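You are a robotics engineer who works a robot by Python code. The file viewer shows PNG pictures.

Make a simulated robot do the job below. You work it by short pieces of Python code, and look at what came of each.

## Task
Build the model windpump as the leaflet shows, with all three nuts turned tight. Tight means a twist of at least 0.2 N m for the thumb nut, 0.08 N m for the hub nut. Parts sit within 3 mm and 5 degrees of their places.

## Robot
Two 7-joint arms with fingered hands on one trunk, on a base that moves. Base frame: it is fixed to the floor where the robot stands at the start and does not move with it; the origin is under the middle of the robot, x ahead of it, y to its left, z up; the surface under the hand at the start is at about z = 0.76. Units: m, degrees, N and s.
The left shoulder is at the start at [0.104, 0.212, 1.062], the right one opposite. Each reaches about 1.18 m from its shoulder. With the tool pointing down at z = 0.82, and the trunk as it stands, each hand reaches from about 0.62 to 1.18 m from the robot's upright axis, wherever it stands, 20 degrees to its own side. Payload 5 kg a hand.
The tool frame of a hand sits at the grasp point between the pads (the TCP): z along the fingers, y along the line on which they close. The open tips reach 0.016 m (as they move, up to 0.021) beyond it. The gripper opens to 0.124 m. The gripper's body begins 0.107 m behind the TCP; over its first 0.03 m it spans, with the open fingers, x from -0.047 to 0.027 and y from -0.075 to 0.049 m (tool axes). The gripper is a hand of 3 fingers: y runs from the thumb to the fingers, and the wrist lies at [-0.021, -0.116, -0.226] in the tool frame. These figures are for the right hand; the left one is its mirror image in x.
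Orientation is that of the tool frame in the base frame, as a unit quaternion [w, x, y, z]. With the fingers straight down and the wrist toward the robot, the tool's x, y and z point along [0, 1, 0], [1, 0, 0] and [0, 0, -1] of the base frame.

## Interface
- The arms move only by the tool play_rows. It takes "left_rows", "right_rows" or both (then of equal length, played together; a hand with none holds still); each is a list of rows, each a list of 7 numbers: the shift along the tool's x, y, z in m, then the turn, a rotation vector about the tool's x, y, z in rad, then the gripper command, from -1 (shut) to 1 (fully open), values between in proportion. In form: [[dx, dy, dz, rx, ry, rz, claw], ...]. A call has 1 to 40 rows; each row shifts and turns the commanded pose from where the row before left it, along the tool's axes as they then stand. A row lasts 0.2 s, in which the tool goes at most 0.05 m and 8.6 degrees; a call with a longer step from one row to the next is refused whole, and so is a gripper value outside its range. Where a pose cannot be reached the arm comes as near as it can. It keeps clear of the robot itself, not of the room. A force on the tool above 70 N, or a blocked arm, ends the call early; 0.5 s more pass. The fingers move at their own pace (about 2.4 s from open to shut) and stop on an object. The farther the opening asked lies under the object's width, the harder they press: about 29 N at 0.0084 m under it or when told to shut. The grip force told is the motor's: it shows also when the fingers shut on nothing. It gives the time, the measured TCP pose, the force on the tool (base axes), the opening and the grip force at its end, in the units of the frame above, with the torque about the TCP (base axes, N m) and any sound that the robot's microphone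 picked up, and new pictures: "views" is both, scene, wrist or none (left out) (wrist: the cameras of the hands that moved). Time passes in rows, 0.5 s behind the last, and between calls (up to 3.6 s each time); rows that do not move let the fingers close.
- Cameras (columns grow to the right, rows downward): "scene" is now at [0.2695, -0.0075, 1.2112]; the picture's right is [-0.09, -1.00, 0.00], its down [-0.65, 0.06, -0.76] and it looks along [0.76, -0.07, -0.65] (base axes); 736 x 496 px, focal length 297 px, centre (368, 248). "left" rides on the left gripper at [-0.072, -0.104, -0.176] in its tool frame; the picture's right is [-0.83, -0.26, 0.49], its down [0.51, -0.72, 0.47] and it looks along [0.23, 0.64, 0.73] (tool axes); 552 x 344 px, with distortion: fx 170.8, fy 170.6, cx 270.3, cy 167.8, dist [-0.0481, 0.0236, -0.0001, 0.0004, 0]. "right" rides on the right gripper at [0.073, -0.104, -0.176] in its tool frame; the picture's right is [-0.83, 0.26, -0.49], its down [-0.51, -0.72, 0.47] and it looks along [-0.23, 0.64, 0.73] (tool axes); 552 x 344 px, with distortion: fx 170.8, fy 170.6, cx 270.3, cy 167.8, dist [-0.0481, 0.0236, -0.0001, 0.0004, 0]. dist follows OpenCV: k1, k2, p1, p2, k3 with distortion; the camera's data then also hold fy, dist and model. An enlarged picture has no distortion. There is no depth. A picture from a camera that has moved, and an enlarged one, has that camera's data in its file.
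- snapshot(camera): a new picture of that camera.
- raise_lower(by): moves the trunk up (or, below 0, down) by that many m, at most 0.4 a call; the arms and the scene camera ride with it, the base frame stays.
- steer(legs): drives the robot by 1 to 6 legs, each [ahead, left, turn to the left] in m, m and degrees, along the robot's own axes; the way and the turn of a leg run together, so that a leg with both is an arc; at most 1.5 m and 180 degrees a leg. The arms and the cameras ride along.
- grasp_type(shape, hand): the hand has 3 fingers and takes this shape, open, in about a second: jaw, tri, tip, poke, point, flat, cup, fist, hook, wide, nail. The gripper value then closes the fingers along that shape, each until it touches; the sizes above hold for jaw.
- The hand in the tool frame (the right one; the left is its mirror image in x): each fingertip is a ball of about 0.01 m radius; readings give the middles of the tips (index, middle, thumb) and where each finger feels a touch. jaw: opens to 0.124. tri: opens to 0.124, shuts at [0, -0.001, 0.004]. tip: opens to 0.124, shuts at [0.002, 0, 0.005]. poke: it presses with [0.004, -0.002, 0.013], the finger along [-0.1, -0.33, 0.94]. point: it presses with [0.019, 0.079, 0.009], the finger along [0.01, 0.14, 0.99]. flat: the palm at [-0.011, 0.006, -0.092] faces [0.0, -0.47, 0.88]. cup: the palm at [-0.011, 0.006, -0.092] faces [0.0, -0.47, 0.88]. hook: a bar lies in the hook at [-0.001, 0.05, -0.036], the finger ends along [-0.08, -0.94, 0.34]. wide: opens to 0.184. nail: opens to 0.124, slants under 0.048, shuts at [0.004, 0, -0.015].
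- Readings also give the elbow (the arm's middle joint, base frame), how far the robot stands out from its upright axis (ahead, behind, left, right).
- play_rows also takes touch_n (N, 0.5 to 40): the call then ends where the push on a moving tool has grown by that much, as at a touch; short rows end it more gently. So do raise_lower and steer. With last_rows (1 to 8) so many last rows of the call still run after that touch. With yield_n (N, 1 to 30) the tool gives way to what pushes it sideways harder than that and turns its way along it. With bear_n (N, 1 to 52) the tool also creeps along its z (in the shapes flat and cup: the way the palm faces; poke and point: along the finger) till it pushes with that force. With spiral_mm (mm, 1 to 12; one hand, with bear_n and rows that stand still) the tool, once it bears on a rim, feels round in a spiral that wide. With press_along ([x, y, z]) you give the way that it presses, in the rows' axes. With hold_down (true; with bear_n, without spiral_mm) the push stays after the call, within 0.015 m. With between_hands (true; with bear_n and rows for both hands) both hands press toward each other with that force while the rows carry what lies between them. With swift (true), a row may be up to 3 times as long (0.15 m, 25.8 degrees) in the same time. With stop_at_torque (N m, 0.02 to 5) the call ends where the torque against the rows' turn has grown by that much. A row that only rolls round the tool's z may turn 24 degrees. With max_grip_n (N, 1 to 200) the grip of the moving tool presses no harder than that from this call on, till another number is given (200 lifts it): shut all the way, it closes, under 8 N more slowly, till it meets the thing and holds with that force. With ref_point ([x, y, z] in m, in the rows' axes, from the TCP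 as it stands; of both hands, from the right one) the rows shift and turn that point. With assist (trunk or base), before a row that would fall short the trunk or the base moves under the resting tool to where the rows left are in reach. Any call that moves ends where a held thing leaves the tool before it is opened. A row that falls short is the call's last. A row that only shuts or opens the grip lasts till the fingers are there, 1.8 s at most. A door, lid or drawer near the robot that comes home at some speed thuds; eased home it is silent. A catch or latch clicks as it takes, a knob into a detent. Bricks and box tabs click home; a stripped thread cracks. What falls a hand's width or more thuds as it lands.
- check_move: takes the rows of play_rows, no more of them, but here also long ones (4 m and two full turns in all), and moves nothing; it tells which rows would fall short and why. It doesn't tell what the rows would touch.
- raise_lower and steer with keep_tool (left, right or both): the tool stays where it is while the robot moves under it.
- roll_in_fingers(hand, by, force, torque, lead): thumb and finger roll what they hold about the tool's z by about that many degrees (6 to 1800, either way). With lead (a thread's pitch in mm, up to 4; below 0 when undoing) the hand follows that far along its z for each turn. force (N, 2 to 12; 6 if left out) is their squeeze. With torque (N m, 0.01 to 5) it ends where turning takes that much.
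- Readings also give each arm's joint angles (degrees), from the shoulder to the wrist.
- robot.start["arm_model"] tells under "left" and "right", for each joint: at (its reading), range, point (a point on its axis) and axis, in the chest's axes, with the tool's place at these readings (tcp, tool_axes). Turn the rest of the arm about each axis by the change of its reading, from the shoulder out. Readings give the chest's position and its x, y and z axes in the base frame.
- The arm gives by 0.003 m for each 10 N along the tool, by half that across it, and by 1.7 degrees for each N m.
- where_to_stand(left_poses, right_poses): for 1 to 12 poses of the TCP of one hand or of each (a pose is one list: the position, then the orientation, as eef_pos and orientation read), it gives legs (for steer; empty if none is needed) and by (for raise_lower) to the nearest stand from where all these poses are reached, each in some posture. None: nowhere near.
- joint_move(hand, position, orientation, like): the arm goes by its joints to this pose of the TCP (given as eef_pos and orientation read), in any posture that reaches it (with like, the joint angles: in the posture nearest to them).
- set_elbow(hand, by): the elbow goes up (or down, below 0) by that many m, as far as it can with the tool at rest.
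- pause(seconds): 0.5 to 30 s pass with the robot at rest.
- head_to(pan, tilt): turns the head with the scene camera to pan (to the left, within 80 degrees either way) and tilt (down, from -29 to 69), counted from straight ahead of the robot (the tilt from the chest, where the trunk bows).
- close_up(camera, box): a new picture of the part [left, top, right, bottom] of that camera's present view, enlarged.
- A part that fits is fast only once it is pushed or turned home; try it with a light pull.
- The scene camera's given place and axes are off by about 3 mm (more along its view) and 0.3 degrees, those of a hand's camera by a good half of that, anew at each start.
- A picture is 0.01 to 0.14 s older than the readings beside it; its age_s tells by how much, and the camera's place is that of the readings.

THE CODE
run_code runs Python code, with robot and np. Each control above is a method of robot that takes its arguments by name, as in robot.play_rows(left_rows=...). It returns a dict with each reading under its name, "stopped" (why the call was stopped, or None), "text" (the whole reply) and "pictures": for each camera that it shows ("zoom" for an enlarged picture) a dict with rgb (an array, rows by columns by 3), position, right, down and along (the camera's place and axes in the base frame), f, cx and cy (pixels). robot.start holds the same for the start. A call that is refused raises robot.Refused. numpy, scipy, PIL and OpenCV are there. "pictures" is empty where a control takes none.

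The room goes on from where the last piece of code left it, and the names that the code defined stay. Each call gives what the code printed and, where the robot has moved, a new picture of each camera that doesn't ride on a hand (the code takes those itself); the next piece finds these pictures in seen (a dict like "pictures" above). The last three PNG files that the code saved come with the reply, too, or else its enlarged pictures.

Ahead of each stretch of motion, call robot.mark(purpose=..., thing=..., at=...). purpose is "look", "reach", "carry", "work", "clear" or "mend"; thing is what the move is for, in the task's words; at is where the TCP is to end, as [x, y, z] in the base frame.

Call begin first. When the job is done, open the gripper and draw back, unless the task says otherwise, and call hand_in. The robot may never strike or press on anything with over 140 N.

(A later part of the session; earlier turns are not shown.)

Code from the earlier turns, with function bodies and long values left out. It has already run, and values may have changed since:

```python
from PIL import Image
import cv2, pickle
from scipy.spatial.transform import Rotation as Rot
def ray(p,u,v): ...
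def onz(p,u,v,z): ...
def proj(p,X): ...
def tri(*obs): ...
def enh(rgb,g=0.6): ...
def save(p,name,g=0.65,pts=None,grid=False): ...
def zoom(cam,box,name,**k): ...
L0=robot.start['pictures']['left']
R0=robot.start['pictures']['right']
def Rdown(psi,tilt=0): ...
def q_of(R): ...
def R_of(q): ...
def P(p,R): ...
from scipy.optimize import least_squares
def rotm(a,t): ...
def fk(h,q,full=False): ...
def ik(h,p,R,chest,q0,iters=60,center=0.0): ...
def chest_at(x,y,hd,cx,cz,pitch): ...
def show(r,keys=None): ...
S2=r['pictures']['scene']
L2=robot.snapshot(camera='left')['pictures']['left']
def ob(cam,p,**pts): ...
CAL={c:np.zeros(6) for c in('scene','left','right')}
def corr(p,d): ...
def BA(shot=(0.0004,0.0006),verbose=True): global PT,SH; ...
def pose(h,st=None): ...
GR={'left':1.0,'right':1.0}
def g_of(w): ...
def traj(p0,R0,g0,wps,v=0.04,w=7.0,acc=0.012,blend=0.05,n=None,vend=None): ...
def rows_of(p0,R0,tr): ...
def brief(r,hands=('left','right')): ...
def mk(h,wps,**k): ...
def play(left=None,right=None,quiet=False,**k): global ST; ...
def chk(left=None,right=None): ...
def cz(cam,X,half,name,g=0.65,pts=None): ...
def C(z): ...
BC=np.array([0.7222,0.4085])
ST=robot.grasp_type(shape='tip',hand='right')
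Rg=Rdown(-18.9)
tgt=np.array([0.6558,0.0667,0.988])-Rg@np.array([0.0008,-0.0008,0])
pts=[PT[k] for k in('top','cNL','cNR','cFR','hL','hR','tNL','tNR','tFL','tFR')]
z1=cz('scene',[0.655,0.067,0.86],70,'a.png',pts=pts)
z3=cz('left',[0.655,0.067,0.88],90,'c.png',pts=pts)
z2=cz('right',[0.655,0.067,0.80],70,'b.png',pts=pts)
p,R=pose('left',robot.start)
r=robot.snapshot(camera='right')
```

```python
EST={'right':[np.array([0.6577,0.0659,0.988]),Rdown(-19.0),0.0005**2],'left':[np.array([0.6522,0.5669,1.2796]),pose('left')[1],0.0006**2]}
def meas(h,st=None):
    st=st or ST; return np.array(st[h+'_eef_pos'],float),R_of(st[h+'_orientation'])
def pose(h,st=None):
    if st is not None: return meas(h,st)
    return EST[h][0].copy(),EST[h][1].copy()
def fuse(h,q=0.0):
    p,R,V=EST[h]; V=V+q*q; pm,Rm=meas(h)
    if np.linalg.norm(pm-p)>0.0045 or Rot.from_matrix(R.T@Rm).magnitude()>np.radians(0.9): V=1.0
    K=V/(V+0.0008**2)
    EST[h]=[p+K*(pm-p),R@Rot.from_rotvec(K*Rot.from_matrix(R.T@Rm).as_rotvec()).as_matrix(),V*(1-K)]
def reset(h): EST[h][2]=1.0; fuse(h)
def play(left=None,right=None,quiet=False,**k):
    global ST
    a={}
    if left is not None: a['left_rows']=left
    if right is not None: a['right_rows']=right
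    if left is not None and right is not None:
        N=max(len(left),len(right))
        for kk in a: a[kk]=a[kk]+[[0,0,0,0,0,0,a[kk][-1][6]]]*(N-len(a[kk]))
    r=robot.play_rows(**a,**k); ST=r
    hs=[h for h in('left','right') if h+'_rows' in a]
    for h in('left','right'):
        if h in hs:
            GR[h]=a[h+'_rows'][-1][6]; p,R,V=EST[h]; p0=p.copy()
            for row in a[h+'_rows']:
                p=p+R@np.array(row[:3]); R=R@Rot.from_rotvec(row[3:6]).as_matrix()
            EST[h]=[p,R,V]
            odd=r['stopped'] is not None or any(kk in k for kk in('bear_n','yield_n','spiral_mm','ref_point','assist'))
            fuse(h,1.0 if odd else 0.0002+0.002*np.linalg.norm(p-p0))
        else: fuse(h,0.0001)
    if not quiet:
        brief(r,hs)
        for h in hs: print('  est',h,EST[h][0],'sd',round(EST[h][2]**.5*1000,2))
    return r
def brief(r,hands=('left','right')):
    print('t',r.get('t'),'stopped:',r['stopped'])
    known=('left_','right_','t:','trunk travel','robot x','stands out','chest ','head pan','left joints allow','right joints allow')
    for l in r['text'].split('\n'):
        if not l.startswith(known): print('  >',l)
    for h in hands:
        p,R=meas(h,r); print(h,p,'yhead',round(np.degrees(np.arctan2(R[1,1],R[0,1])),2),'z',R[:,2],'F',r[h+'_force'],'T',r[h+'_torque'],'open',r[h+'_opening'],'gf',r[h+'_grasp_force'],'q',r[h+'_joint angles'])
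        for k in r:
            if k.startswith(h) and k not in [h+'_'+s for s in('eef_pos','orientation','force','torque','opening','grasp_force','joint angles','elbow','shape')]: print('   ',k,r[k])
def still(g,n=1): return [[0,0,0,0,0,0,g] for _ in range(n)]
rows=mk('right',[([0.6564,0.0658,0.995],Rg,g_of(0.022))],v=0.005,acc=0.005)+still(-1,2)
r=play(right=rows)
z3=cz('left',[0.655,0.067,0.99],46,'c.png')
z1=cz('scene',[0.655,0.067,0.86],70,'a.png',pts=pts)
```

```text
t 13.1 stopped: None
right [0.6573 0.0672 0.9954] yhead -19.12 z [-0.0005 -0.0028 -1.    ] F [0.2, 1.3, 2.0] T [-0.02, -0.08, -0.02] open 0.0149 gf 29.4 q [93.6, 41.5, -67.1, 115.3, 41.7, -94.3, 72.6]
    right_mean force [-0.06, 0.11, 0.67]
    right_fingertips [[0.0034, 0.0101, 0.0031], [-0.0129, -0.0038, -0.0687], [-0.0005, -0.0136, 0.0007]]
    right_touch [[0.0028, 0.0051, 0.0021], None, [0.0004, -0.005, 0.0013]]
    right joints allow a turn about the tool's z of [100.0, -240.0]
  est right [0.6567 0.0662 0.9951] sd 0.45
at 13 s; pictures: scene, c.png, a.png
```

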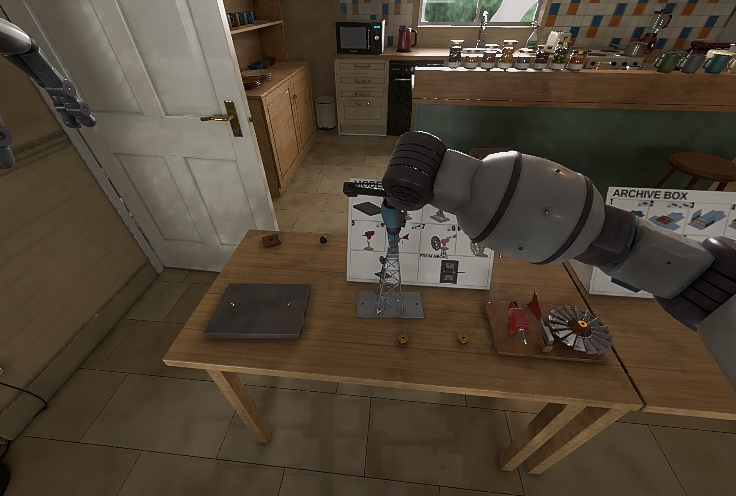

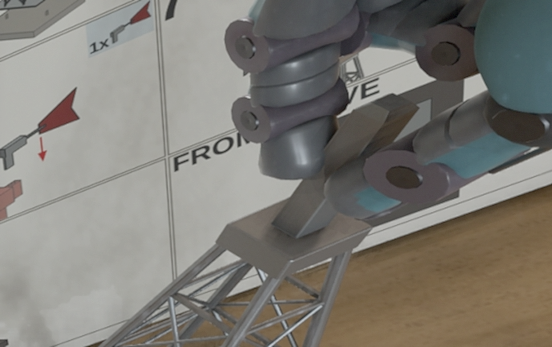

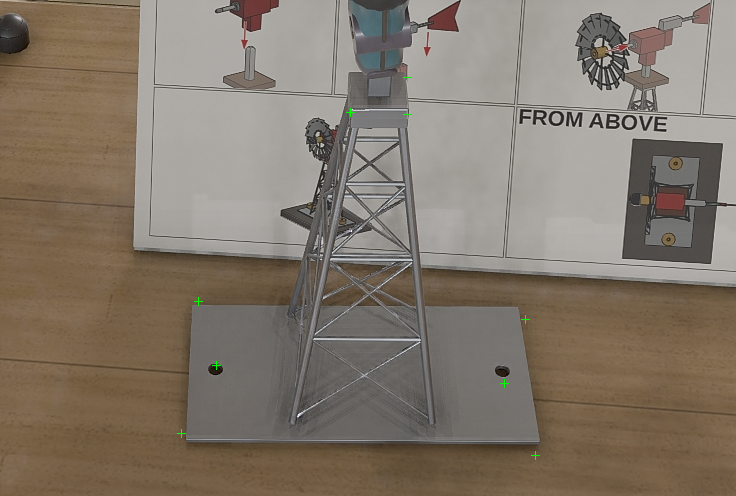

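```python
p,R=pose('right')
end=np.array([BC[0]+0.0008,BC[1]-0.0005,1.042])
rows=mk('right',[(p+[0,0.01,0.058],None,-1),(end+[0,-0.02,0.012],None,-1),(end,None,-1)],v=0.03,acc=0.006,blend=0.04)+still(-1,3)
print(len(rows)); chk(right=rows)
robot.mark(purpose='carry',thing='tower',at=[0.723,0.408,1.015])
r=play(right=rows)
pts=[PT[k] for k in('sLt','sRt','bFL','bFR','bNL','bNR')]
z1=cz('scene',[0.722,0.408,0.83],68,'a.png',pts=pts)
z2=cz('right',[0.722,0.408,0.80],70,'b.png',pts=pts)
z3=cz('left',[0.722,0.408,0.80],55,'c.png',pts=pts)
```

```text
22
every row is in reach
right fingertips at the last pose, as now bent (base frame): [[0.735, 0.407, 1.039], [0.716, 0.396, 1.111], [0.712, 0.412, 1.041]]
t 17.7 stopped: None
right [0.7229 0.408  1.0412] yhead -19.12 z [-0.0005 -0.0028 -1.    ] F [0.2, 1.1, -4.6] T [0.02, -0.01, -0.03] open 0.0127 gf 29.2 q [107.7, 2.3, -78.7, 88.5, 43.7, -101.0, 86.7]
    right_mean force [-0.21, -0.13, -4.57]
    right_fingertips [[0.0034, 0.0101, 0.0031], [-0.0133, -0.0026, -0.071], [0.0011, -0.0134, 0.0016]]
    right_touch [[0.0032, 0.006, 0.0034], None, [0.0018, -0.0052, 0.0027]]
    right joints allow a turn about the tool's z of [50.0, -180.0]
  est right [0.7229 0.408  1.0415] sd 0.63
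at 18 s; pictures: scene, a.png, b.png, c.png
```

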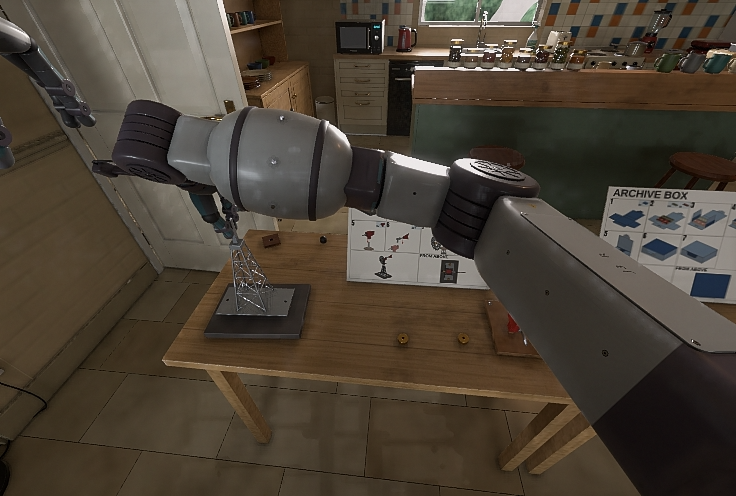

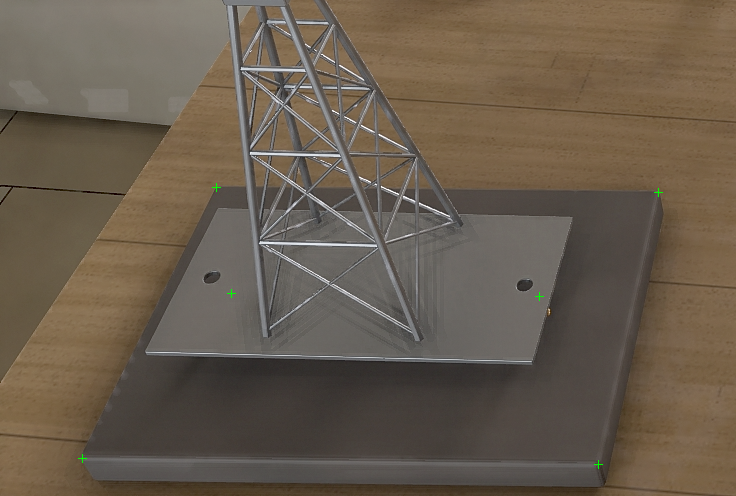

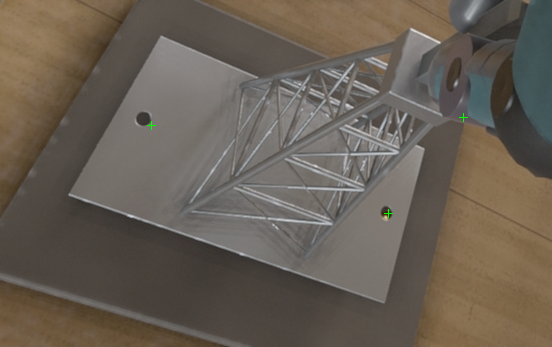

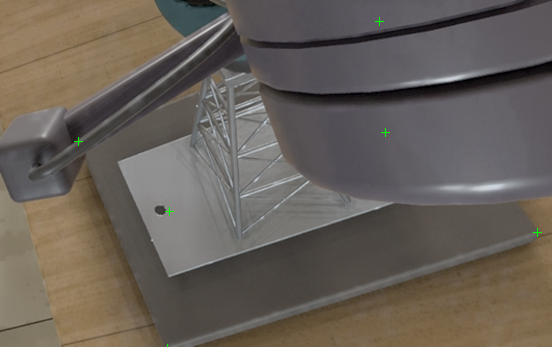

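```python
def fitbody(model,views,x0,R0=None,prior=None,shot=(0.0006,0.0015),static=None,px=1.0):
    """model: name->xyz in body; views: list of (pic,{name:uv}); names not in model are static PT"""
    static=static or PT; R0=np.eye(3) if R0 is None else R0
    def f(x):
        p=x[:3]; R=Rot.from_rotvec(x[3:6]).as_matrix()@R0; e=[]
        for i,(z,o) in enumerate(views):
            d=x[6+6*i:12+6*i]; c=corr(z,CAL[z['cam']]+d)
            for k,uv in o.items():
                X=p+R@np.array(model[k]) if k in model else static[k]
                e+=list((proj(c,X)-np.array(uv))/px)
        for i in range(len(views)):
            d=x[6+6*i:12+6*i]; e+=list(d[:3]/shot[0])+list(d[3:]/shot[1])
        if prior is not None: e+=list((x[:6]-np.r_[x0,0,0,0])/np.array(prior))
        return np.array(e)
    s=least_squares(f,np.r_[x0,np.zeros(3+6*len(views))],x_scale=0.001,loss='soft_l1',f_scale=2)
    n=2*sum(len(o) for z,o in views); sd=np.sqrt(np.diag(np.linalg.pinv(s.jac.T@s.jac)))
    p=s.x[:3]; R=Rot.from_rotvec(s.x[3:6]).as_matrix()@R0
    print('rms',round(np.sqrt((s.fun[:n]**2).mean())*px,2),'max',round(np.abs(s.fun[:n]).max()*px,1),'p',p,'zyx',Rot.from_matrix(R).as_euler('ZYX',degrees=True),'sd mm',sd[:3]*1000,'deg',np.degrees(sd[3:6]))
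    return p,R
def Rz(a): return Rot.from_euler('z',a,degrees=True).as_matrix()
TM=dict(HL=(0,0.076,0),HR=(0,-0.076,0),NL=(-0.045,0.09,0),NR=(-0.045,-0.09,0),FL=(0.045,0.09,0),FR=(0.045,-0.09,0),CNL=(-0.0125,0.0125,0.1968),CFL=(0.0125,0.0125,0.1968),CNR=(-0.0125,-0.0125,0.1968))
pt,Rt=fitbody(TM,[(z1,dict(HL=(211,277),HR=(524,285),NL=(146,352),NR=(532,361),FR=(572,217),FL=(218,208),bFL=(216,188),bFR=(659,193),bNR=(599,464),bNL=(83,458))),
 (z2,dict(HL=(143,119),HR=(386,213),FL=(162,36),NL=(69,195),NR=(385,301),FR=(424,147),CNL=(388,92),CFL=(411,29))),
 (z3,dict(HL=(160,210),FL=(118,162),NL=(169,275),bNR=(537,233)))],[0.722,0.408,0.81],Rz(-15.5))
print(pt+Rt@TM['HL'],pt+Rt@TM['HR'],PT['sLt'],PT['sRt'])
print('post at',pt+Rt@np.array([0,0,0.23]))
z4=cz('right',PT['sRt'],25,'b.png',pts=[PT['sRt'],PT['sRb']])
```

```text
rms 0.69 max 2.6 p [0.7223 0.4136 0.8066] zyx [-15.552    0.7273   1.1978] sd mm [0.546  0.2836 0.6909] deg [0.1299 0.1131 0.1228]
[0.7427 0.4868 0.8081] [0.7019 0.3404 0.805 ] [0.7426 0.4816 0.7942] [0.702  0.3348 0.7948]
post at [0.7238 0.4082 1.0365]
at 18 s; pictures: b.png
```

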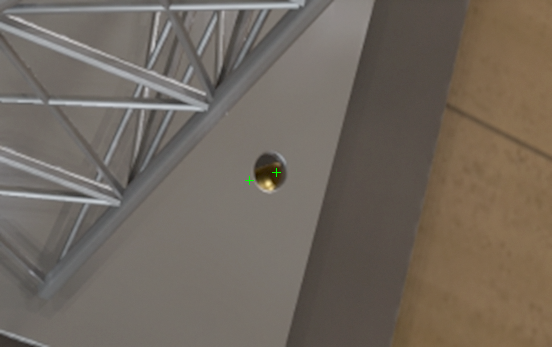

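```python
def retarget(h,pb,Rb,pd,Rd):
    p,R=pose(h); D=Rd@Rb.T; return np.array(pd)+D@(p-pb),D@R
tp,tR=retarget('right',pt,Rt,[BC[0],BC[1],0.7995],Rz(-15.5))
r=play(right=mk('right',[(tp,tR,-1)],v=0.003,w=0.6,acc=0.002)+still(-1,2))
pts=[np.r_[PT[k][:2],0.7995] for k in('sLt','sRt')]+[PT[k] for k in('bFL','bFR','bNL','bNR')]
z1=cz('scene',[0.722,0.408,0.80],62,'a.png',pts=pts)
z2=cz('right',[0.722,0.408,0.80],55,'b.png',pts=pts)
z3=cz('left',PT['sLt'],25,'c.png',pts=pts)
```

```text
t 19.4 stopped: None
right [0.7233 0.4094 1.0337] yhead -19.21 z [ 0.0023 -0.0205 -0.9998] F [-0.5, 0.3, -4.0] T [0.01, -0.02, 0.01] open 0.0127 gf 29.4 q [107.5, 2.0, -79.5, 88.5, 42.9, -101.4, 86.8]
    right_mean force [0.26, -0.12, -4.42]
    right_fingertips [[0.0034, 0.0101, 0.0031], [-0.0133, -0.0026, -0.071], [0.0021, -0.0126, 0.0013]]
    right_touch [[0.0026, 0.005, 0.0025], None, [0.0021, -0.0045, 0.0021]]
    right joints allow a turn about the tool's z of [60.0, -190.0]
  est right [0.7221 0.4088 1.0342] sd 0.51
at 19 s; pictures: scene, a.png, b.png, c.png
```

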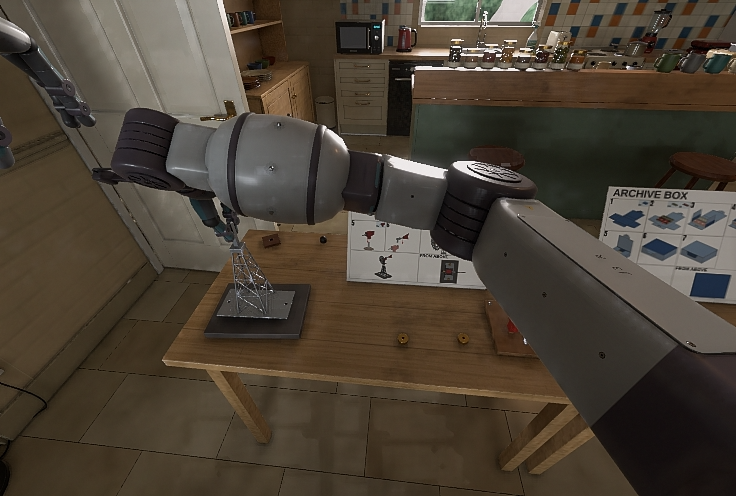

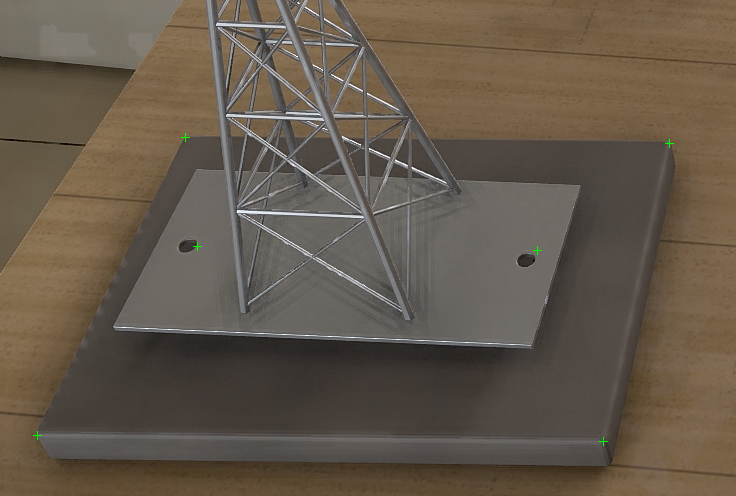

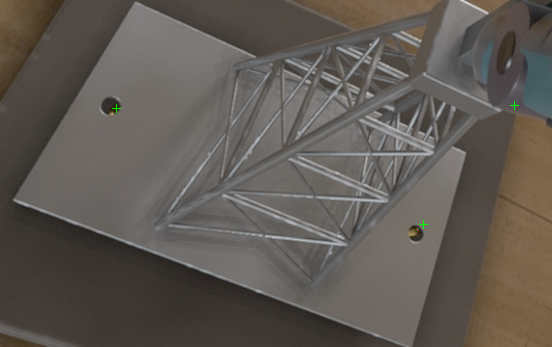

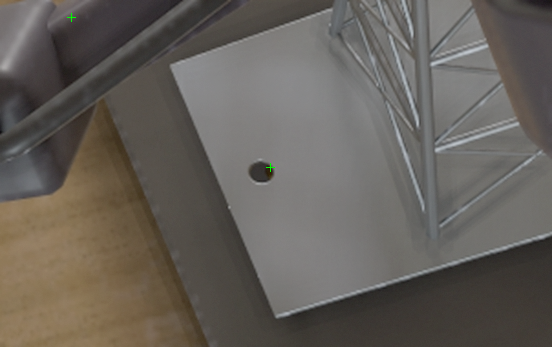

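```python
pt,Rt=fitbody(TM,[(z1,dict(HL=(188,246),HR=(525,260),NL=(114,327),NR=(531,345),FR=(580,185),FL=(196,169),bFL=(186,137),bFR=(669,143),bNR=(603,440),bNL=(38,435))),
 (z2,dict(HL=(110,105),HR=(416,233),FL=(137,2),NL=(14,200),FR=(466,153),CNL=(423,73))),
 (z3,dict(HL=(261,171),FL=(171,66),NL=(277,316)))],[0.722,0.408,0.80],Rz(-15.5))
print(pt+Rt@TM['HL'],pt+Rt@TM['HR'],PT['sLt'],PT['sRt'])
print('post at',pt+Rt@np.array([0,0,0.23]))
z5=cz('right',[0.722,0.408,0.80],55,'b.png',pts=[pt+Rt@np.array(v) for v in TM.values()])
z6=cz('scene',[0.722,0.408,0.80],62,'a.png',pts=[pt+Rt@np.array(v) for v in TM.values()])
```

```text
rms 0.65 max 1.4 p [0.7204 0.4128 0.7997] zyx [-17.0678   0.6343   0.6644] sd mm [0.6151 0.3071 0.7219] deg [0.1188 0.1095 0.1094]
[0.7427 0.4855 0.8006] [0.6981 0.3402 0.7988] [0.7426 0.4816 0.7942] [0.702  0.3348 0.7948]
post at [0.722  0.4095 1.0297]
at 19 s; pictures: b.png, a.png
```

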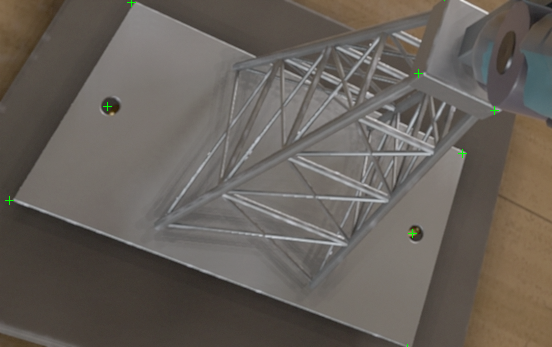

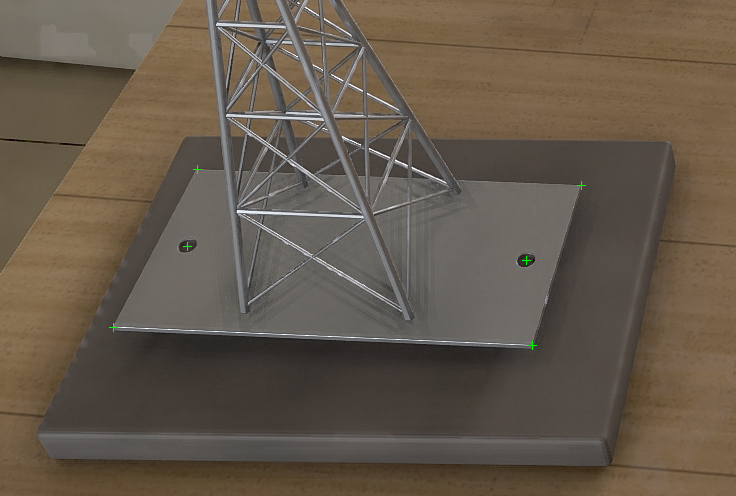

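```python
tp,tR=retarget('right',pt,Rt,[BC[0],BC[1],0.7988],Rz(1.55)@Rt)
r=play(right=mk('right',[(tp,tR,-1)],v=0.002,w=0.6,acc=0.002)+still(-1,2))
pts=[np.r_[PT[k][:2],0.7988] for k in('sLt','sRt')]+[PT[k] for k in('bFL','bFR','bNL','bNR')]
z1=cz('scene',[0.722,0.408,0.80],62,'a.png',pts=pts)
z2=cz('right',[0.722,0.408,0.80],58,'b.png',pts=pts)
z3=cz('left',PT['sLt'],25,'c.png',pts=pts)
```

```text
t 21.5 stopped: None
right [0.725  0.4032 1.0359] yhead -17.56 z [ 0.0105 -0.0245 -0.9996] F [0.5, 0.1, -4.3] T [0.02, 0.02, 0.0] open 0.0127 gf 29.5 q [107.5, 3.1, -80.0, 89.2, 43.0, -99.8, 85.5]
    right_mean force [0.13, -0.11, -4.57]
    right_fingertips [[0.0044, 0.0112, 0.0031], [-0.0133, -0.0026, -0.071], [0.0008, -0.0129, 0.0018]]
    right_touch [[0.0035, 0.0051, 0.0036], None, [0.0015, -0.005, 0.0021]]
    right joints allow a turn about the tool's z of [60.0, -180.0]
  est right [0.7243 0.4041 1.0341] sd 0.45
at 21 s; pictures: scene, a.png, b.png, c.png
```

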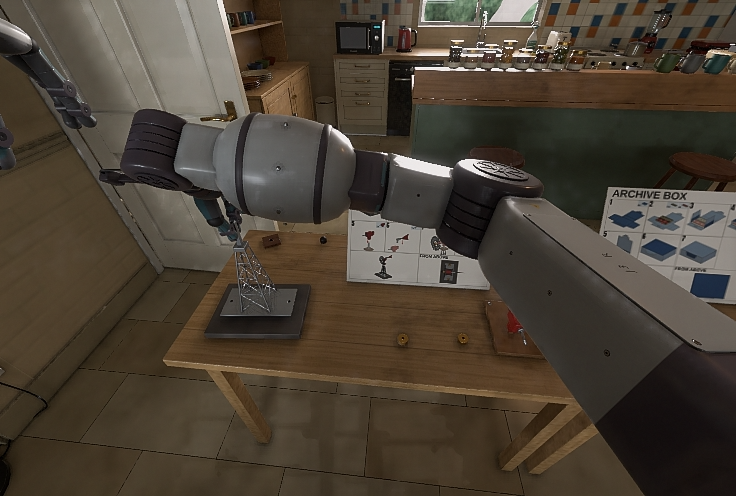

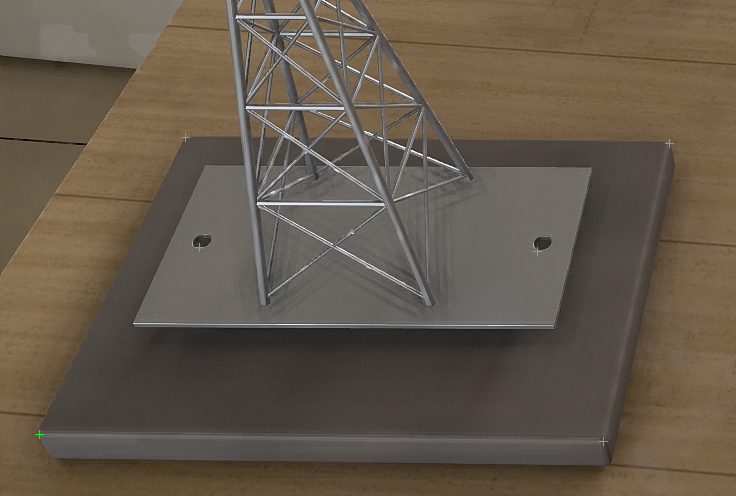

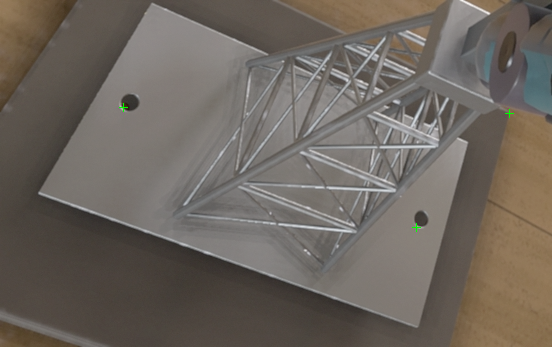

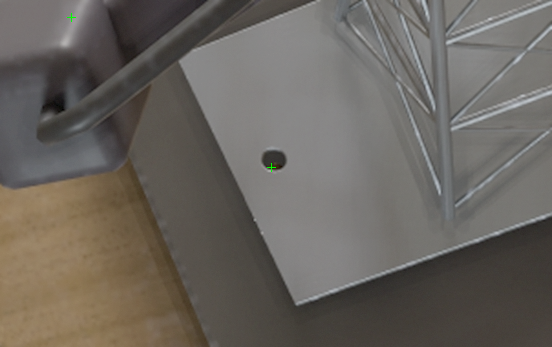

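```python
pt,Rt=fitbody(TM,[(z1,dict(HL=(202,241),HR=(542,242),NL=(134,323),NR=(555,325),FR=(591,168),FL=(205,165),bFL=(186,137),bFR=(669,143),bNR=(603,440),bNL=(38,435))),
 (z2,dict(HL=(129,102),HR=(421,219),FL=(152,4),NL=(39,194),NR=(418,326),FR=(467,143),CNL=(428,72))),
 (z3,dict(HL=(273,159),NL=(297,303)))],[0.722,0.408,0.80],Rz(-15.5))
print(pt+Rt@TM['HL'],pt+Rt@TM['HR'],PT['sLt'],PT['sRt'])
print('post at',pt+Rt@np.array([0,0,0.23]))
```

```text
rms 0.58 max 1.3 p [0.7257 0.4061 0.7989] zyx [-14.4105   0.0303   0.7376] sd mm [0.5879 0.2923 0.6789] deg [0.1117 0.1122 0.1108]
[0.7446 0.4797 0.7999] [0.7068 0.3325 0.798 ] [0.7426 0.4816 0.7942] [0.702  0.3348 0.7948]
post at [0.7251 0.4032 1.0289]
at 21 s; pictures: none, as the robot has not moved
```

```python
tp,tR=retarget('right',pt,Rt,[BC[0]+0.0003,BC[1]-0.0002,0.7980],Rz(-1.0)@Rt)
r=play(right=mk('right',[(tp,tR,-1)],v=0.002,w=0.6,acc=0.002)+still(-1,2))
pts=[np.r_[PT[k][:2],0.798] for k in('sLt','sRt')]+[PT[k] for k in('bFL','bFR','bNL','bNR')]
z1=cz('scene',[0.722,0.408,0.80],62,'a.png',pts=pts)
z2=cz('right',[0.722,0.408,0.80],58,'b.png')
z3=cz('left',PT['sLt'],25,'c.png')
```

```text
t 22.7 stopped: None
right [0.7216 0.4049 1.0329] yhead -18.38 z [ 0.0059 -0.0253 -0.9997] F [-1.0, -1.3, -4.5] T [-0.03, -0.01, 0.0] open 0.0127 gf 28.9 q [107.3, 2.7, -80.0, 89.3, 42.9, -100.6, 86.5]
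    right_mean force [-0.02, 0.13, -4.56]
    right_fingertips [[0.0044, 0.0112, 0.0031], [-0.0133, -0.0026, -0.071], [0.0008, -0.0129, 0.0018]]
    right_touch [[0.0027, 0.0044, 0.0033], None, [0.0021, -0.0045, 0.002]]
    right joints allow a turn about the tool's z of [60.0, -190.0]
  est right [0.7212 0.4059 1.0331] sd 0.42
at 23 s; pictures: scene, a.png, b.png, c.png
```

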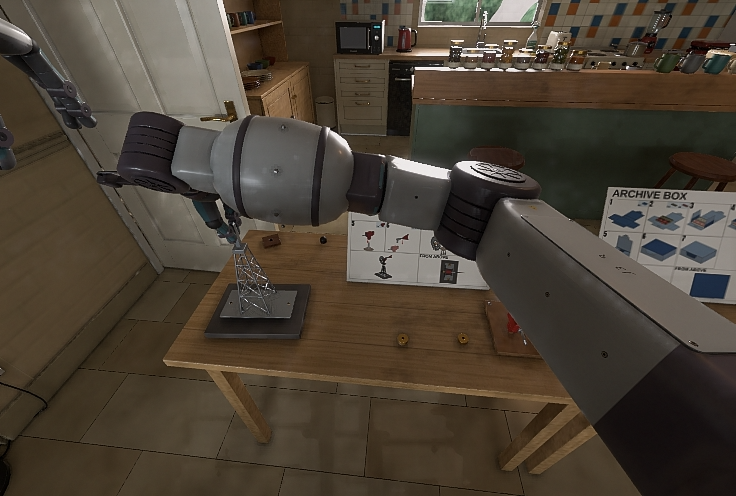

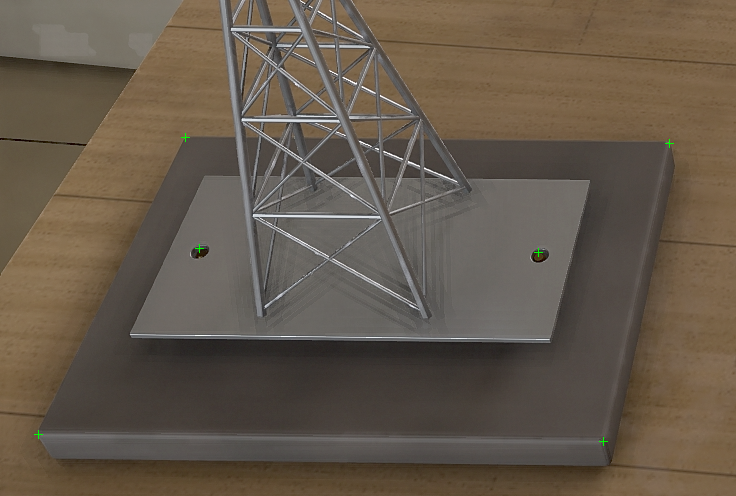

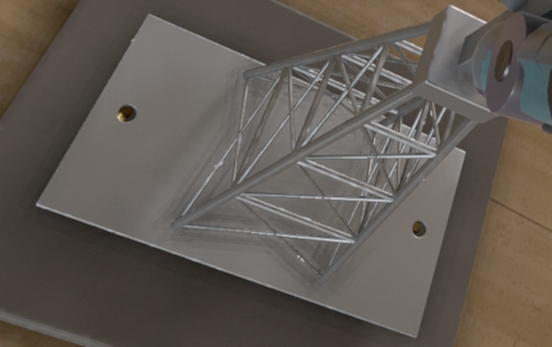

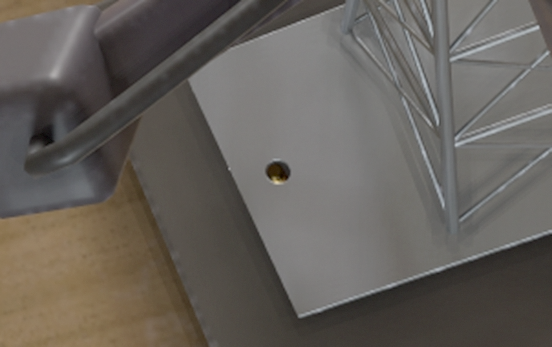

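```python
p,R=pose('right')
rows=mk('right',[(p+[0.0008,0,-0.003],R,-1),(p+[0.0008,0,-0.019],R,-1)],v=0.003,acc=0.002,blend=0.002)
r=play(right=rows,touch_n=3.5)
print(p)
z1=cz('scene',[0.722,0.408,0.80],62,'a.png')
z2=cz('right',[0.722,0.408,0.79],58,'b.png')
```

```text
t 23.9 stopped: stopped in row 3 (right hand): the force on the tool changed by as much as was asked; the commanded pose now lies on the row's line, as far along as the tool got
  > stopped in row 3 (right hand): the force on the tool changed by as much as was asked; the commanded pose now lies on the row's line, as far along as the tool got
right [0.7214 0.4051 1.0318] yhead -18.38 z [ 0.0059 -0.0253 -0.9997] F [0.6, -0.5, -4.0] T [0.02, 0.03, 0.01] open 0.0127 gf 28.7 q [107.2, 2.7, -79.9, 89.2, 42.7, -100.6, 86.3]
    right_fingertips [[0.0044, 0.0112, 0.0031], [-0.0133, -0.0026, -0.071], [0.0008, -0.0129, 0.0018]]
    right_touch [[0.0025, 0.0049, 0.0034], None, [0.0017, -0.0045, 0.0025]]
    right joints allow a turn about the tool's z of [60.0, -190.0]
  est right [0.7214 0.4051 1.0318] sd 0.8
[0.7212 0.4059 1.0331]
at 24 s; pictures: scene, a.png, b.png
```

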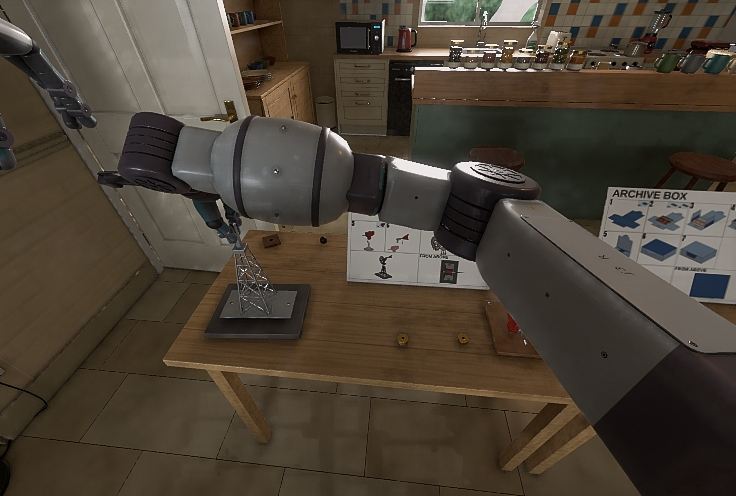

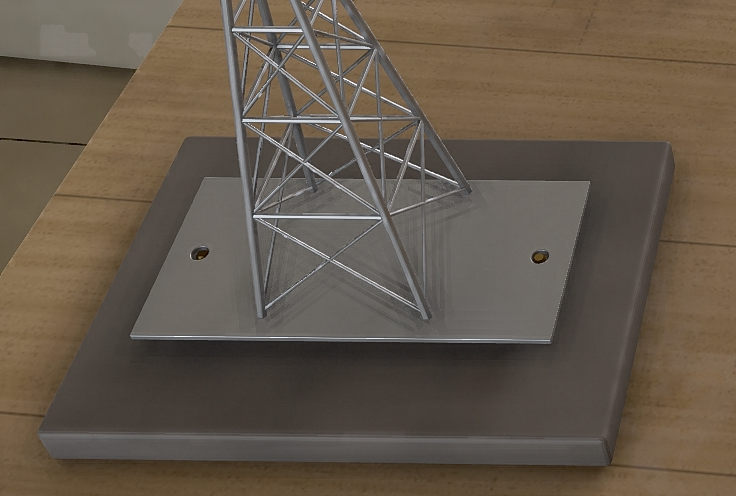

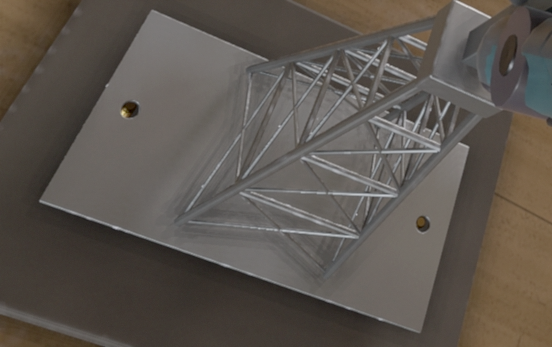

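```python
def multi(items,name,g=0.65,scale=1.0):
    zs=[];ims=[]
    for cam,X,half in items:
        z=cz(cam,X,half,'/tmp/t.png',g=g); zs.append(z); im=Image.open('/tmp/t.png').copy(); ims.append(im)
    return zs,ims
def crop(z,X,half,size=360,g=0.65,pts=None):
    c=C(z); u,v=proj(c,X); s=size/(2*half)
    M=np.array([[s,0,-s*(u-half)],[0,s,-s*(v-half)]])
    im=cv2.warpAffine(enh(z['rgb'],g),M,(size,size),flags=cv2.INTER_CUBIC)
    q=dict(z); q['rgb']=None; q['f']=z['f']*s; q['cx']=s*(z['cx']-(u-half)); q['cy']=s*(z['cy']-(v-half))
    if 'fy' in q: q['fy']=z['fy']*s
    if pts is not None:
        for a in np.atleast_2d(proj(C(q),np.array(pts))): cv2.drawMarker(im,(int(round(a[0])),int(round(a[1]))),(0,255,0),cv2.MARKER_CROSS,8,1)
    return q,im
def tiles(items,name,size=360,cols=3,g=0.65,pts=None):
    """items: (cam, X, half width in m). returns list of tile cameras (pixel coords of the whole sheet)"""
    qs=[];ims=[]
    for i,(cam,X,hm) in enumerate(items):
        W=736 if cam=='scene' else 552
        p=robot.snapshot(camera=cam)['pictures'][cam]; d=(np.array(X)-p['position']); dz=d@p['along']
        hp=hm*p['f']/dz*np.linalg.norm(d)/dz
        z=cz(cam,X,max(W/12,hp*1.65),'/tmp/t.png')
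        q,im=crop(z,X,hp*z['f']/p['f'],size,g,pts)
        q['cx']+=size*(i%cols); q['cy']+=size*(i//cols); qs.append(q); ims.append(im)
    while len(ims)%cols and len(ims)>cols: ims.append(np.zeros_like(ims[0]))
    Image.fromarray(np.vstack([np.hstack(ims[i:i+cols]) for i in range(0,len(ims),cols)])).save(name)
    return qs
T=tiles([('scene',PT['sLt'],0.012),('right',PT['sLt'],0.012),('left',PT['sLt'],0.012),('scene',PT['sRt'],0.012),('right',PT['sRt'],0.012)],'a.png')
```

```text
at 24 s; pictures: t.png, a.png
```

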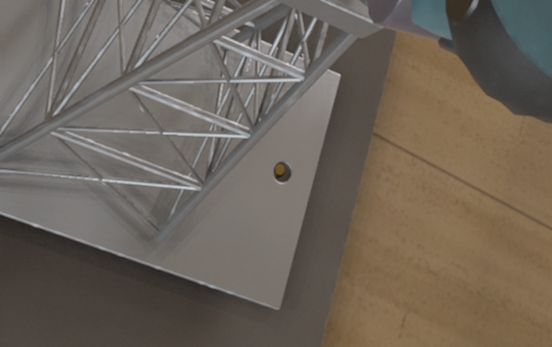

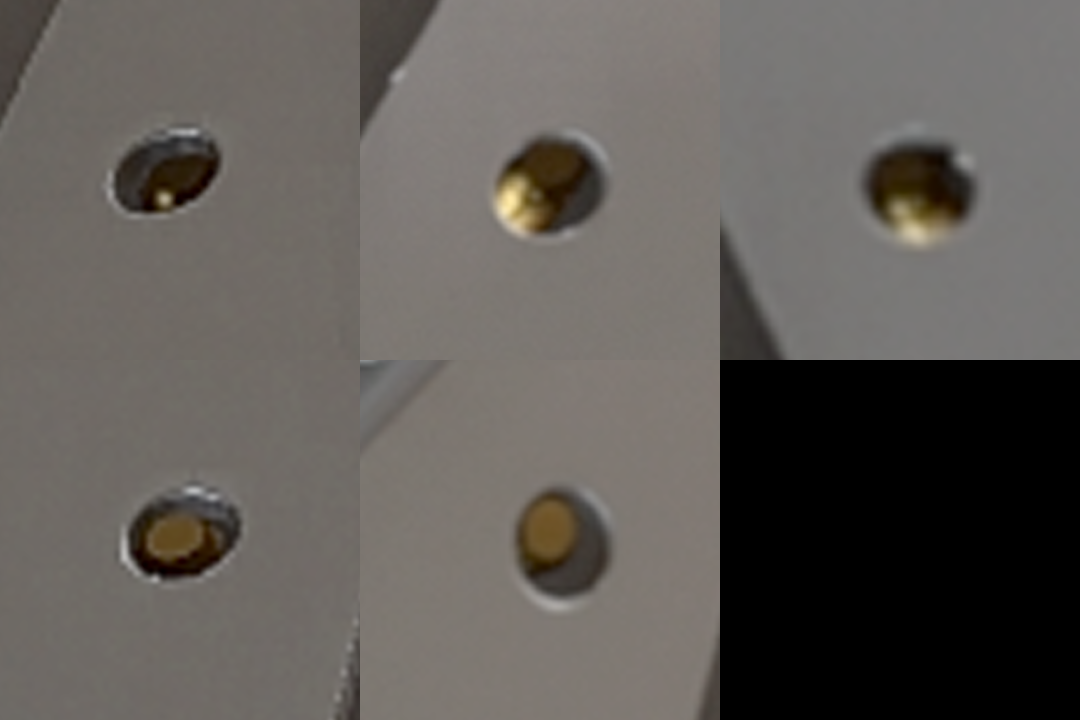

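```python
c=[C(t) for t in T]
hl=tri((c[0],166,171),(c[1],552,185),(c[2],920,185)); sl=tri((c[0],187,176),(c[1],555,163),(c[2],921,170))
hr=tri((c[3],183,533),(c[4],563,546)); sr=tri((c[3],175,537),(c[4],548,528))
print(hl,sl,(sl[0]-hl[0])*1000); print(hr,sr,(sr[0]-hr[0])*1000)
print(onz(c[4],517,545,0.797),onz(c[4],611,548,0.797),onz(c[4],563,485,0.797),onz(c[4],562,610,0.797))
```

```text
(array([0.7409, 0.4811, 0.7976]), [0.4, 0.6, 0.5]) (array([0.743 , 0.4806, 0.7943]), [0.5, 0.9, 1.0]) [ 2.1467 -0.4675 -3.2974]
(array([0.7012, 0.3341, 0.7968]), [0.3, 0.3]) (array([0.7025, 0.3348, 0.7952]), [0.5, 0.5]) [ 1.3052  0.6843 -1.638 ]
[0.7013 0.3376 0.797 ] [0.7015 0.33   0.797 ] [0.7056 0.3341 0.797 ] [0.6971 0.3337 0.797 ]
at 24 s; pictures: none, as the robot has not moved
```

```python
p,R=pose('right')
rows=rows_of(p,R,[(p+[0.0009,0,0],R,-1),(p+[0.0018,0,0],R,-1),(p+[0.0018,0,-0.0005],R,-1)]+[(p+[0.0018,0,-0.0005-0.002*k],R,-1) for k in range(1,10)])
r=play(right=rows,touch_n=6)
z1=cz('scene',[0.722,0.408,0.80],62,'a.png')
T=tiles([('scene',PT['sLt'],0.015),('right',PT['sLt'],0.015),('left',PT['sLt'],0.015),('scene',PT['sRt'],0.015),('right',PT['sRt'],0.015)],'b.png')
```

```text
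t 25.6 stopped: stopped in row 6 (right hand): the force on the tool changed by as much as was asked; the commanded pose now lies on the row's line, as far along as the tool got
  > stopped in row 6 (right hand): the force on the tool changed by as much as was asked; the commanded pose now lies on the row's line, as far along as the tool got
right [0.7231 0.4048 1.0305] yhead -18.38 z [ 0.0059 -0.0253 -0.9997] F [0.4, -0.3, -2.4] T [-0.01, 0.0, -0.02] open 0.0127 gf 29.5 q [107.1, 2.6, -79.8, 88.9, 42.6, -100.5, 86.1]
    right_fingertips [[0.0044, 0.0112, 0.0031], [-0.0133, -0.0026, -0.071], [0.0008, -0.0129, 0.0018]]
    right_touch [[0.0024, 0.0049, 0.0034], None, [0.0004, -0.0046, 0.0024]]
    right joints allow a turn about the tool's z of [60.0, -190.0]
  est right [0.7231 0.4048 1.0305] sd 0.8
at 26 s; pictures: scene, a.png, t.png, b.png
```

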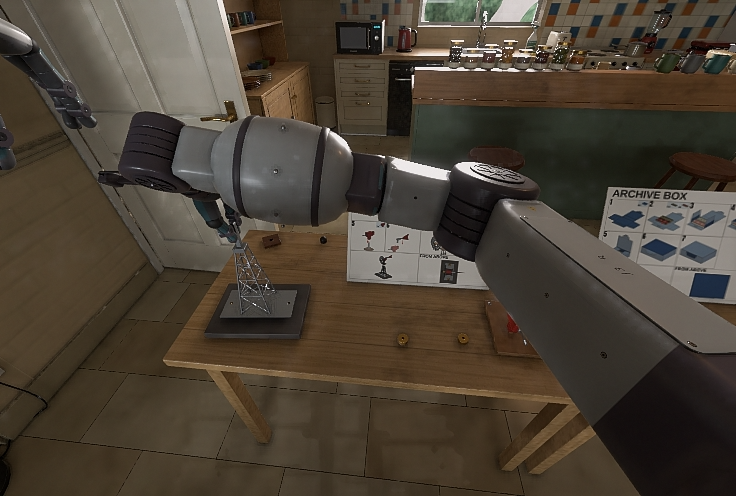

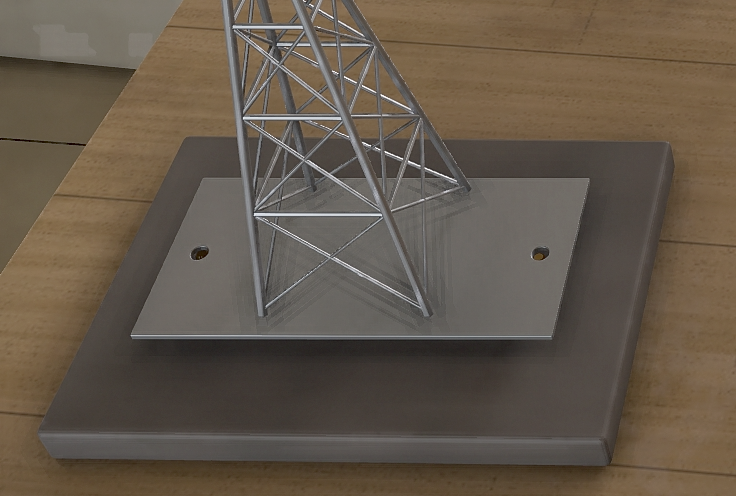

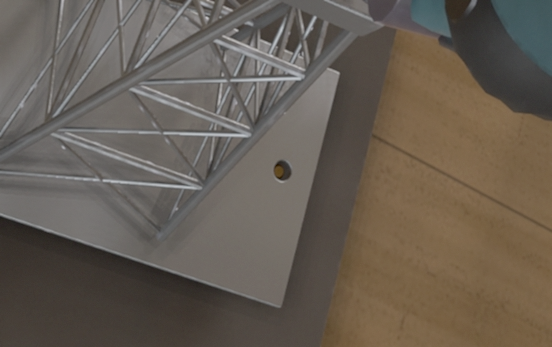

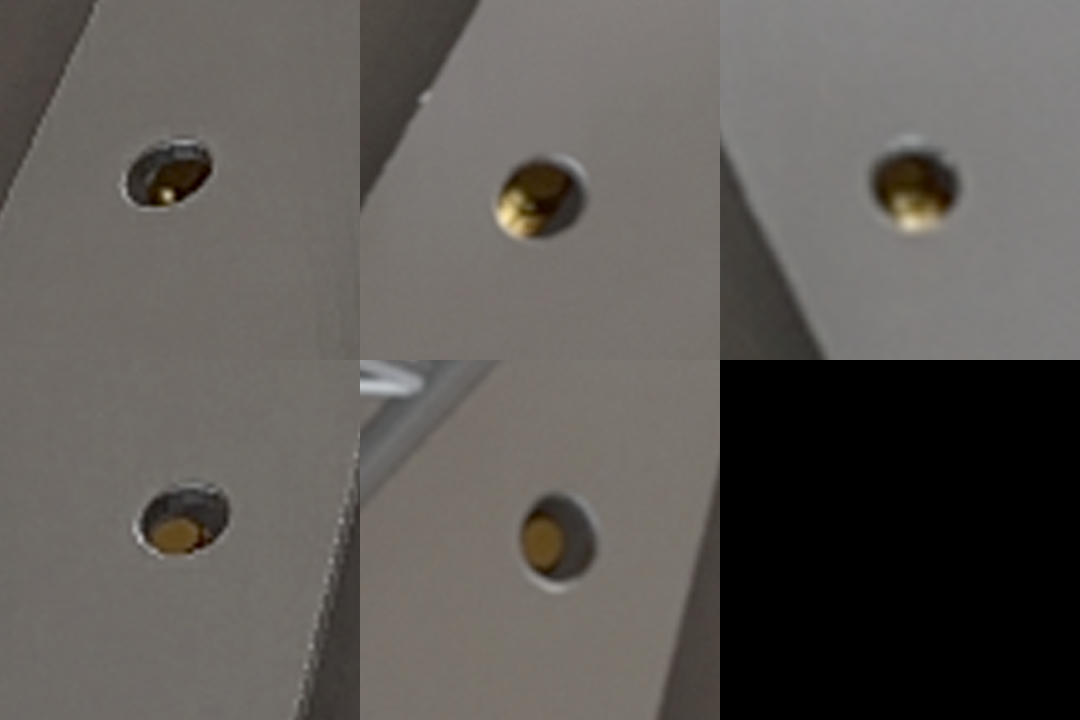

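```python
c=[C(t) for t in T]
hl=tri((c[0],167,173),(c[1],541,196),(c[2],915,184)); sl=tri((c[0],183,178),(c[1],544,180),(c[2],915,174))
hr=tri((c[3],182,518),(c[4],559,541)); sr=tri((c[3],174,535),(c[4],542,542))
print(hl,sl,(sl[0]-hl[0])*1000); print(hr,sr,(sr[0]-hr[0])*1000)
p,R=pose('right')
r=play(right=rows_of(p,R,[(p+[0,0,0.001],R,-1),(p+[0,0,0.002],R,-1)])+still(-1,2))
def tiles(items,name,size=360,cols=3,g=0.65,pts=None):
    qs=[];ims=[]
    for i,(cam,X,hm) in enumerate(items):
        p=robot.snapshot(camera=cam)['pictures'][cam]; H,W=p['rgb'].shape[:2]; d=(np.array(X)-p['position']); dz=d@p['along']
        hp=hm*p['f']/dz*np.linalg.norm(d)/dz
        u,v=proj(corr(p,CAL[cam]),X); hw=min(W/2,max(W/12,hp*1.65)); hh=hw*H/W
        u=np.clip(u,hw,W-hw); v=np.clip(v,hh,H-hh)
        z=robot.close_up(camera=cam,box=[float(u-hw),float(v-hh),float(u+hw),float(v+hh)])['pictures']['zoom']; z['cam']=cam
        q,im=crop(z,X,hp*z['f']/p['f'],size,g,pts)
        q['cx']+=size*(i%cols); q['cy']+=size*(i//cols); qs.append(q); ims.append(im)
    while len(ims)%cols and len(ims)>cols: ims.append(np.zeros_like(ims[0]))
    Image.fromarray(np.vstack([np.hstack(ims[i:i+cols]) for i in range(0,len(ims),cols)])).save(name)
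    return qs
T=tiles([('scene',PT['sLt'],0.012),('right',PT['sLt'],0.012),('left',PT['sLt'],0.012),('scene',PT['sRt'],0.012),('right',PT['sRt'],0.012)],'b.png')
```

```text
(array([0.7402, 0.4812, 0.7982]), [0.2, 0.2, 0.3]) (array([0.7422, 0.4808, 0.7949]), [0.2, 0.5, 0.7]) [ 1.9933 -0.4192 -3.2399]
(array([0.7017, 0.3342, 0.798 ]), [0.1, 0.1]) (array([0.7017, 0.3351, 0.7961]), [0.0, 0.0]) [ 0.0275  0.9531 -1.9414]
t 26.6 stopped: None
right [0.7236 0.4045 1.0309] yhead -18.38 z [ 0.0059 -0.0253 -0.9997] F [0.8, 0.3, -3.8] T [0.02, 0.0, 0.01] open 0.0127 gf 29.3 q [107.1, 2.6, -79.8, 88.8, 42.6, -100.5, 86.0]
    right_mean force [0.02, -0.14, -4.04]
    right_fingertips [[0.0044, 0.0112, 0.0031], [-0.0133, -0.0026, -0.071], [0.0009, -0.0125, 0.0021]]
    right_touch [[0.0025, 0.0049, 0.0031], None, [0.0012, -0.0052, 0.0025]]
    right joints allow a turn about the tool's z of [60.0, -190.0]
  est right [0.7234 0.4046 1.0317] sd 0.57
at 27 s; pictures: scene, b.png
```

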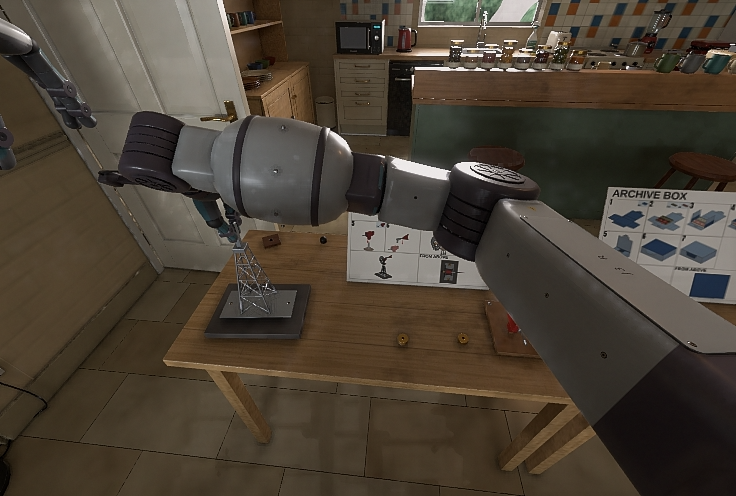

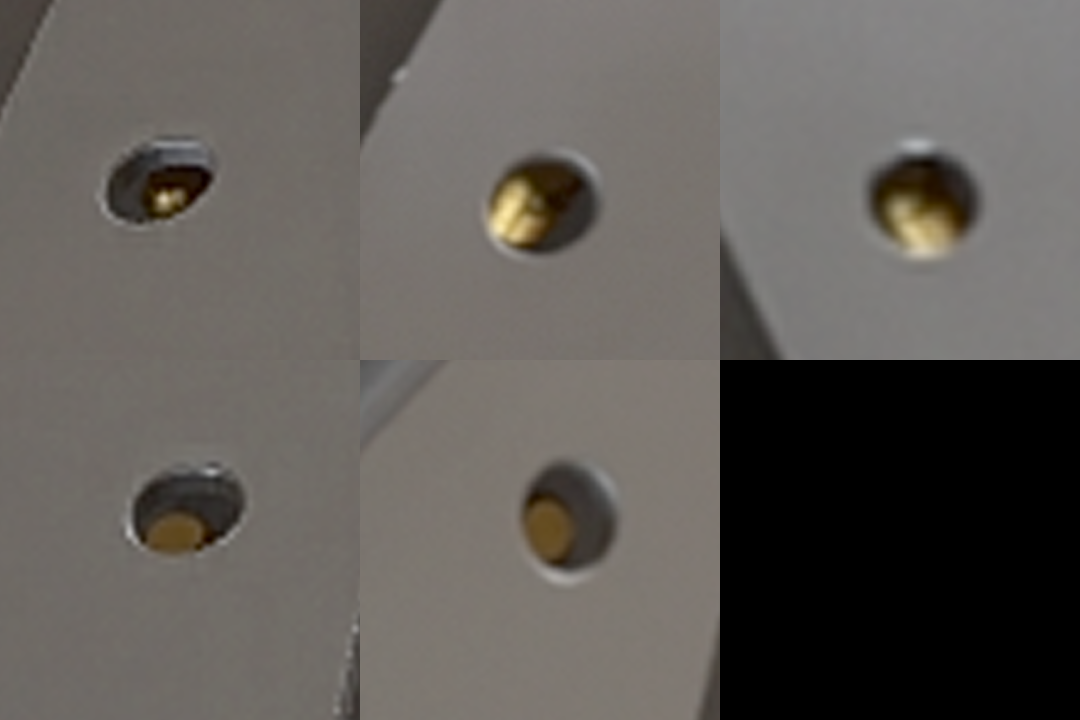

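```python
c=[C(t) for t in T]
hl=tri((c[0],160,180),(c[1],543,203),(c[2],923,198)); sl=tri((c[0],188,183),(c[1],563,178),(c[2],922,172))
hr=tri((c[3],186,510),(c[4],569,521)); sr=tri((c[3],175,535),(c[4],548,530))
print(hl,sl,(sl[0]-hl[0])*1000); print(hr,sr,(sr[0]-hr[0])*1000)
```

```text
(array([0.7397, 0.4814, 0.7979]), [0.3, 0.4, 0.2]) (array([0.7423, 0.4803, 0.7945]), [0.7, 0.6, 0.4]) [ 2.5884 -1.1247 -3.4153]
(array([0.703 , 0.3338, 0.7971]), [0.3, 0.3]) (array([0.7024, 0.3348, 0.7954]), [0.4, 0.4]) [-0.5255  1.0135 -1.6869]
at 27 s; pictures: none, as the robot has not moved
```

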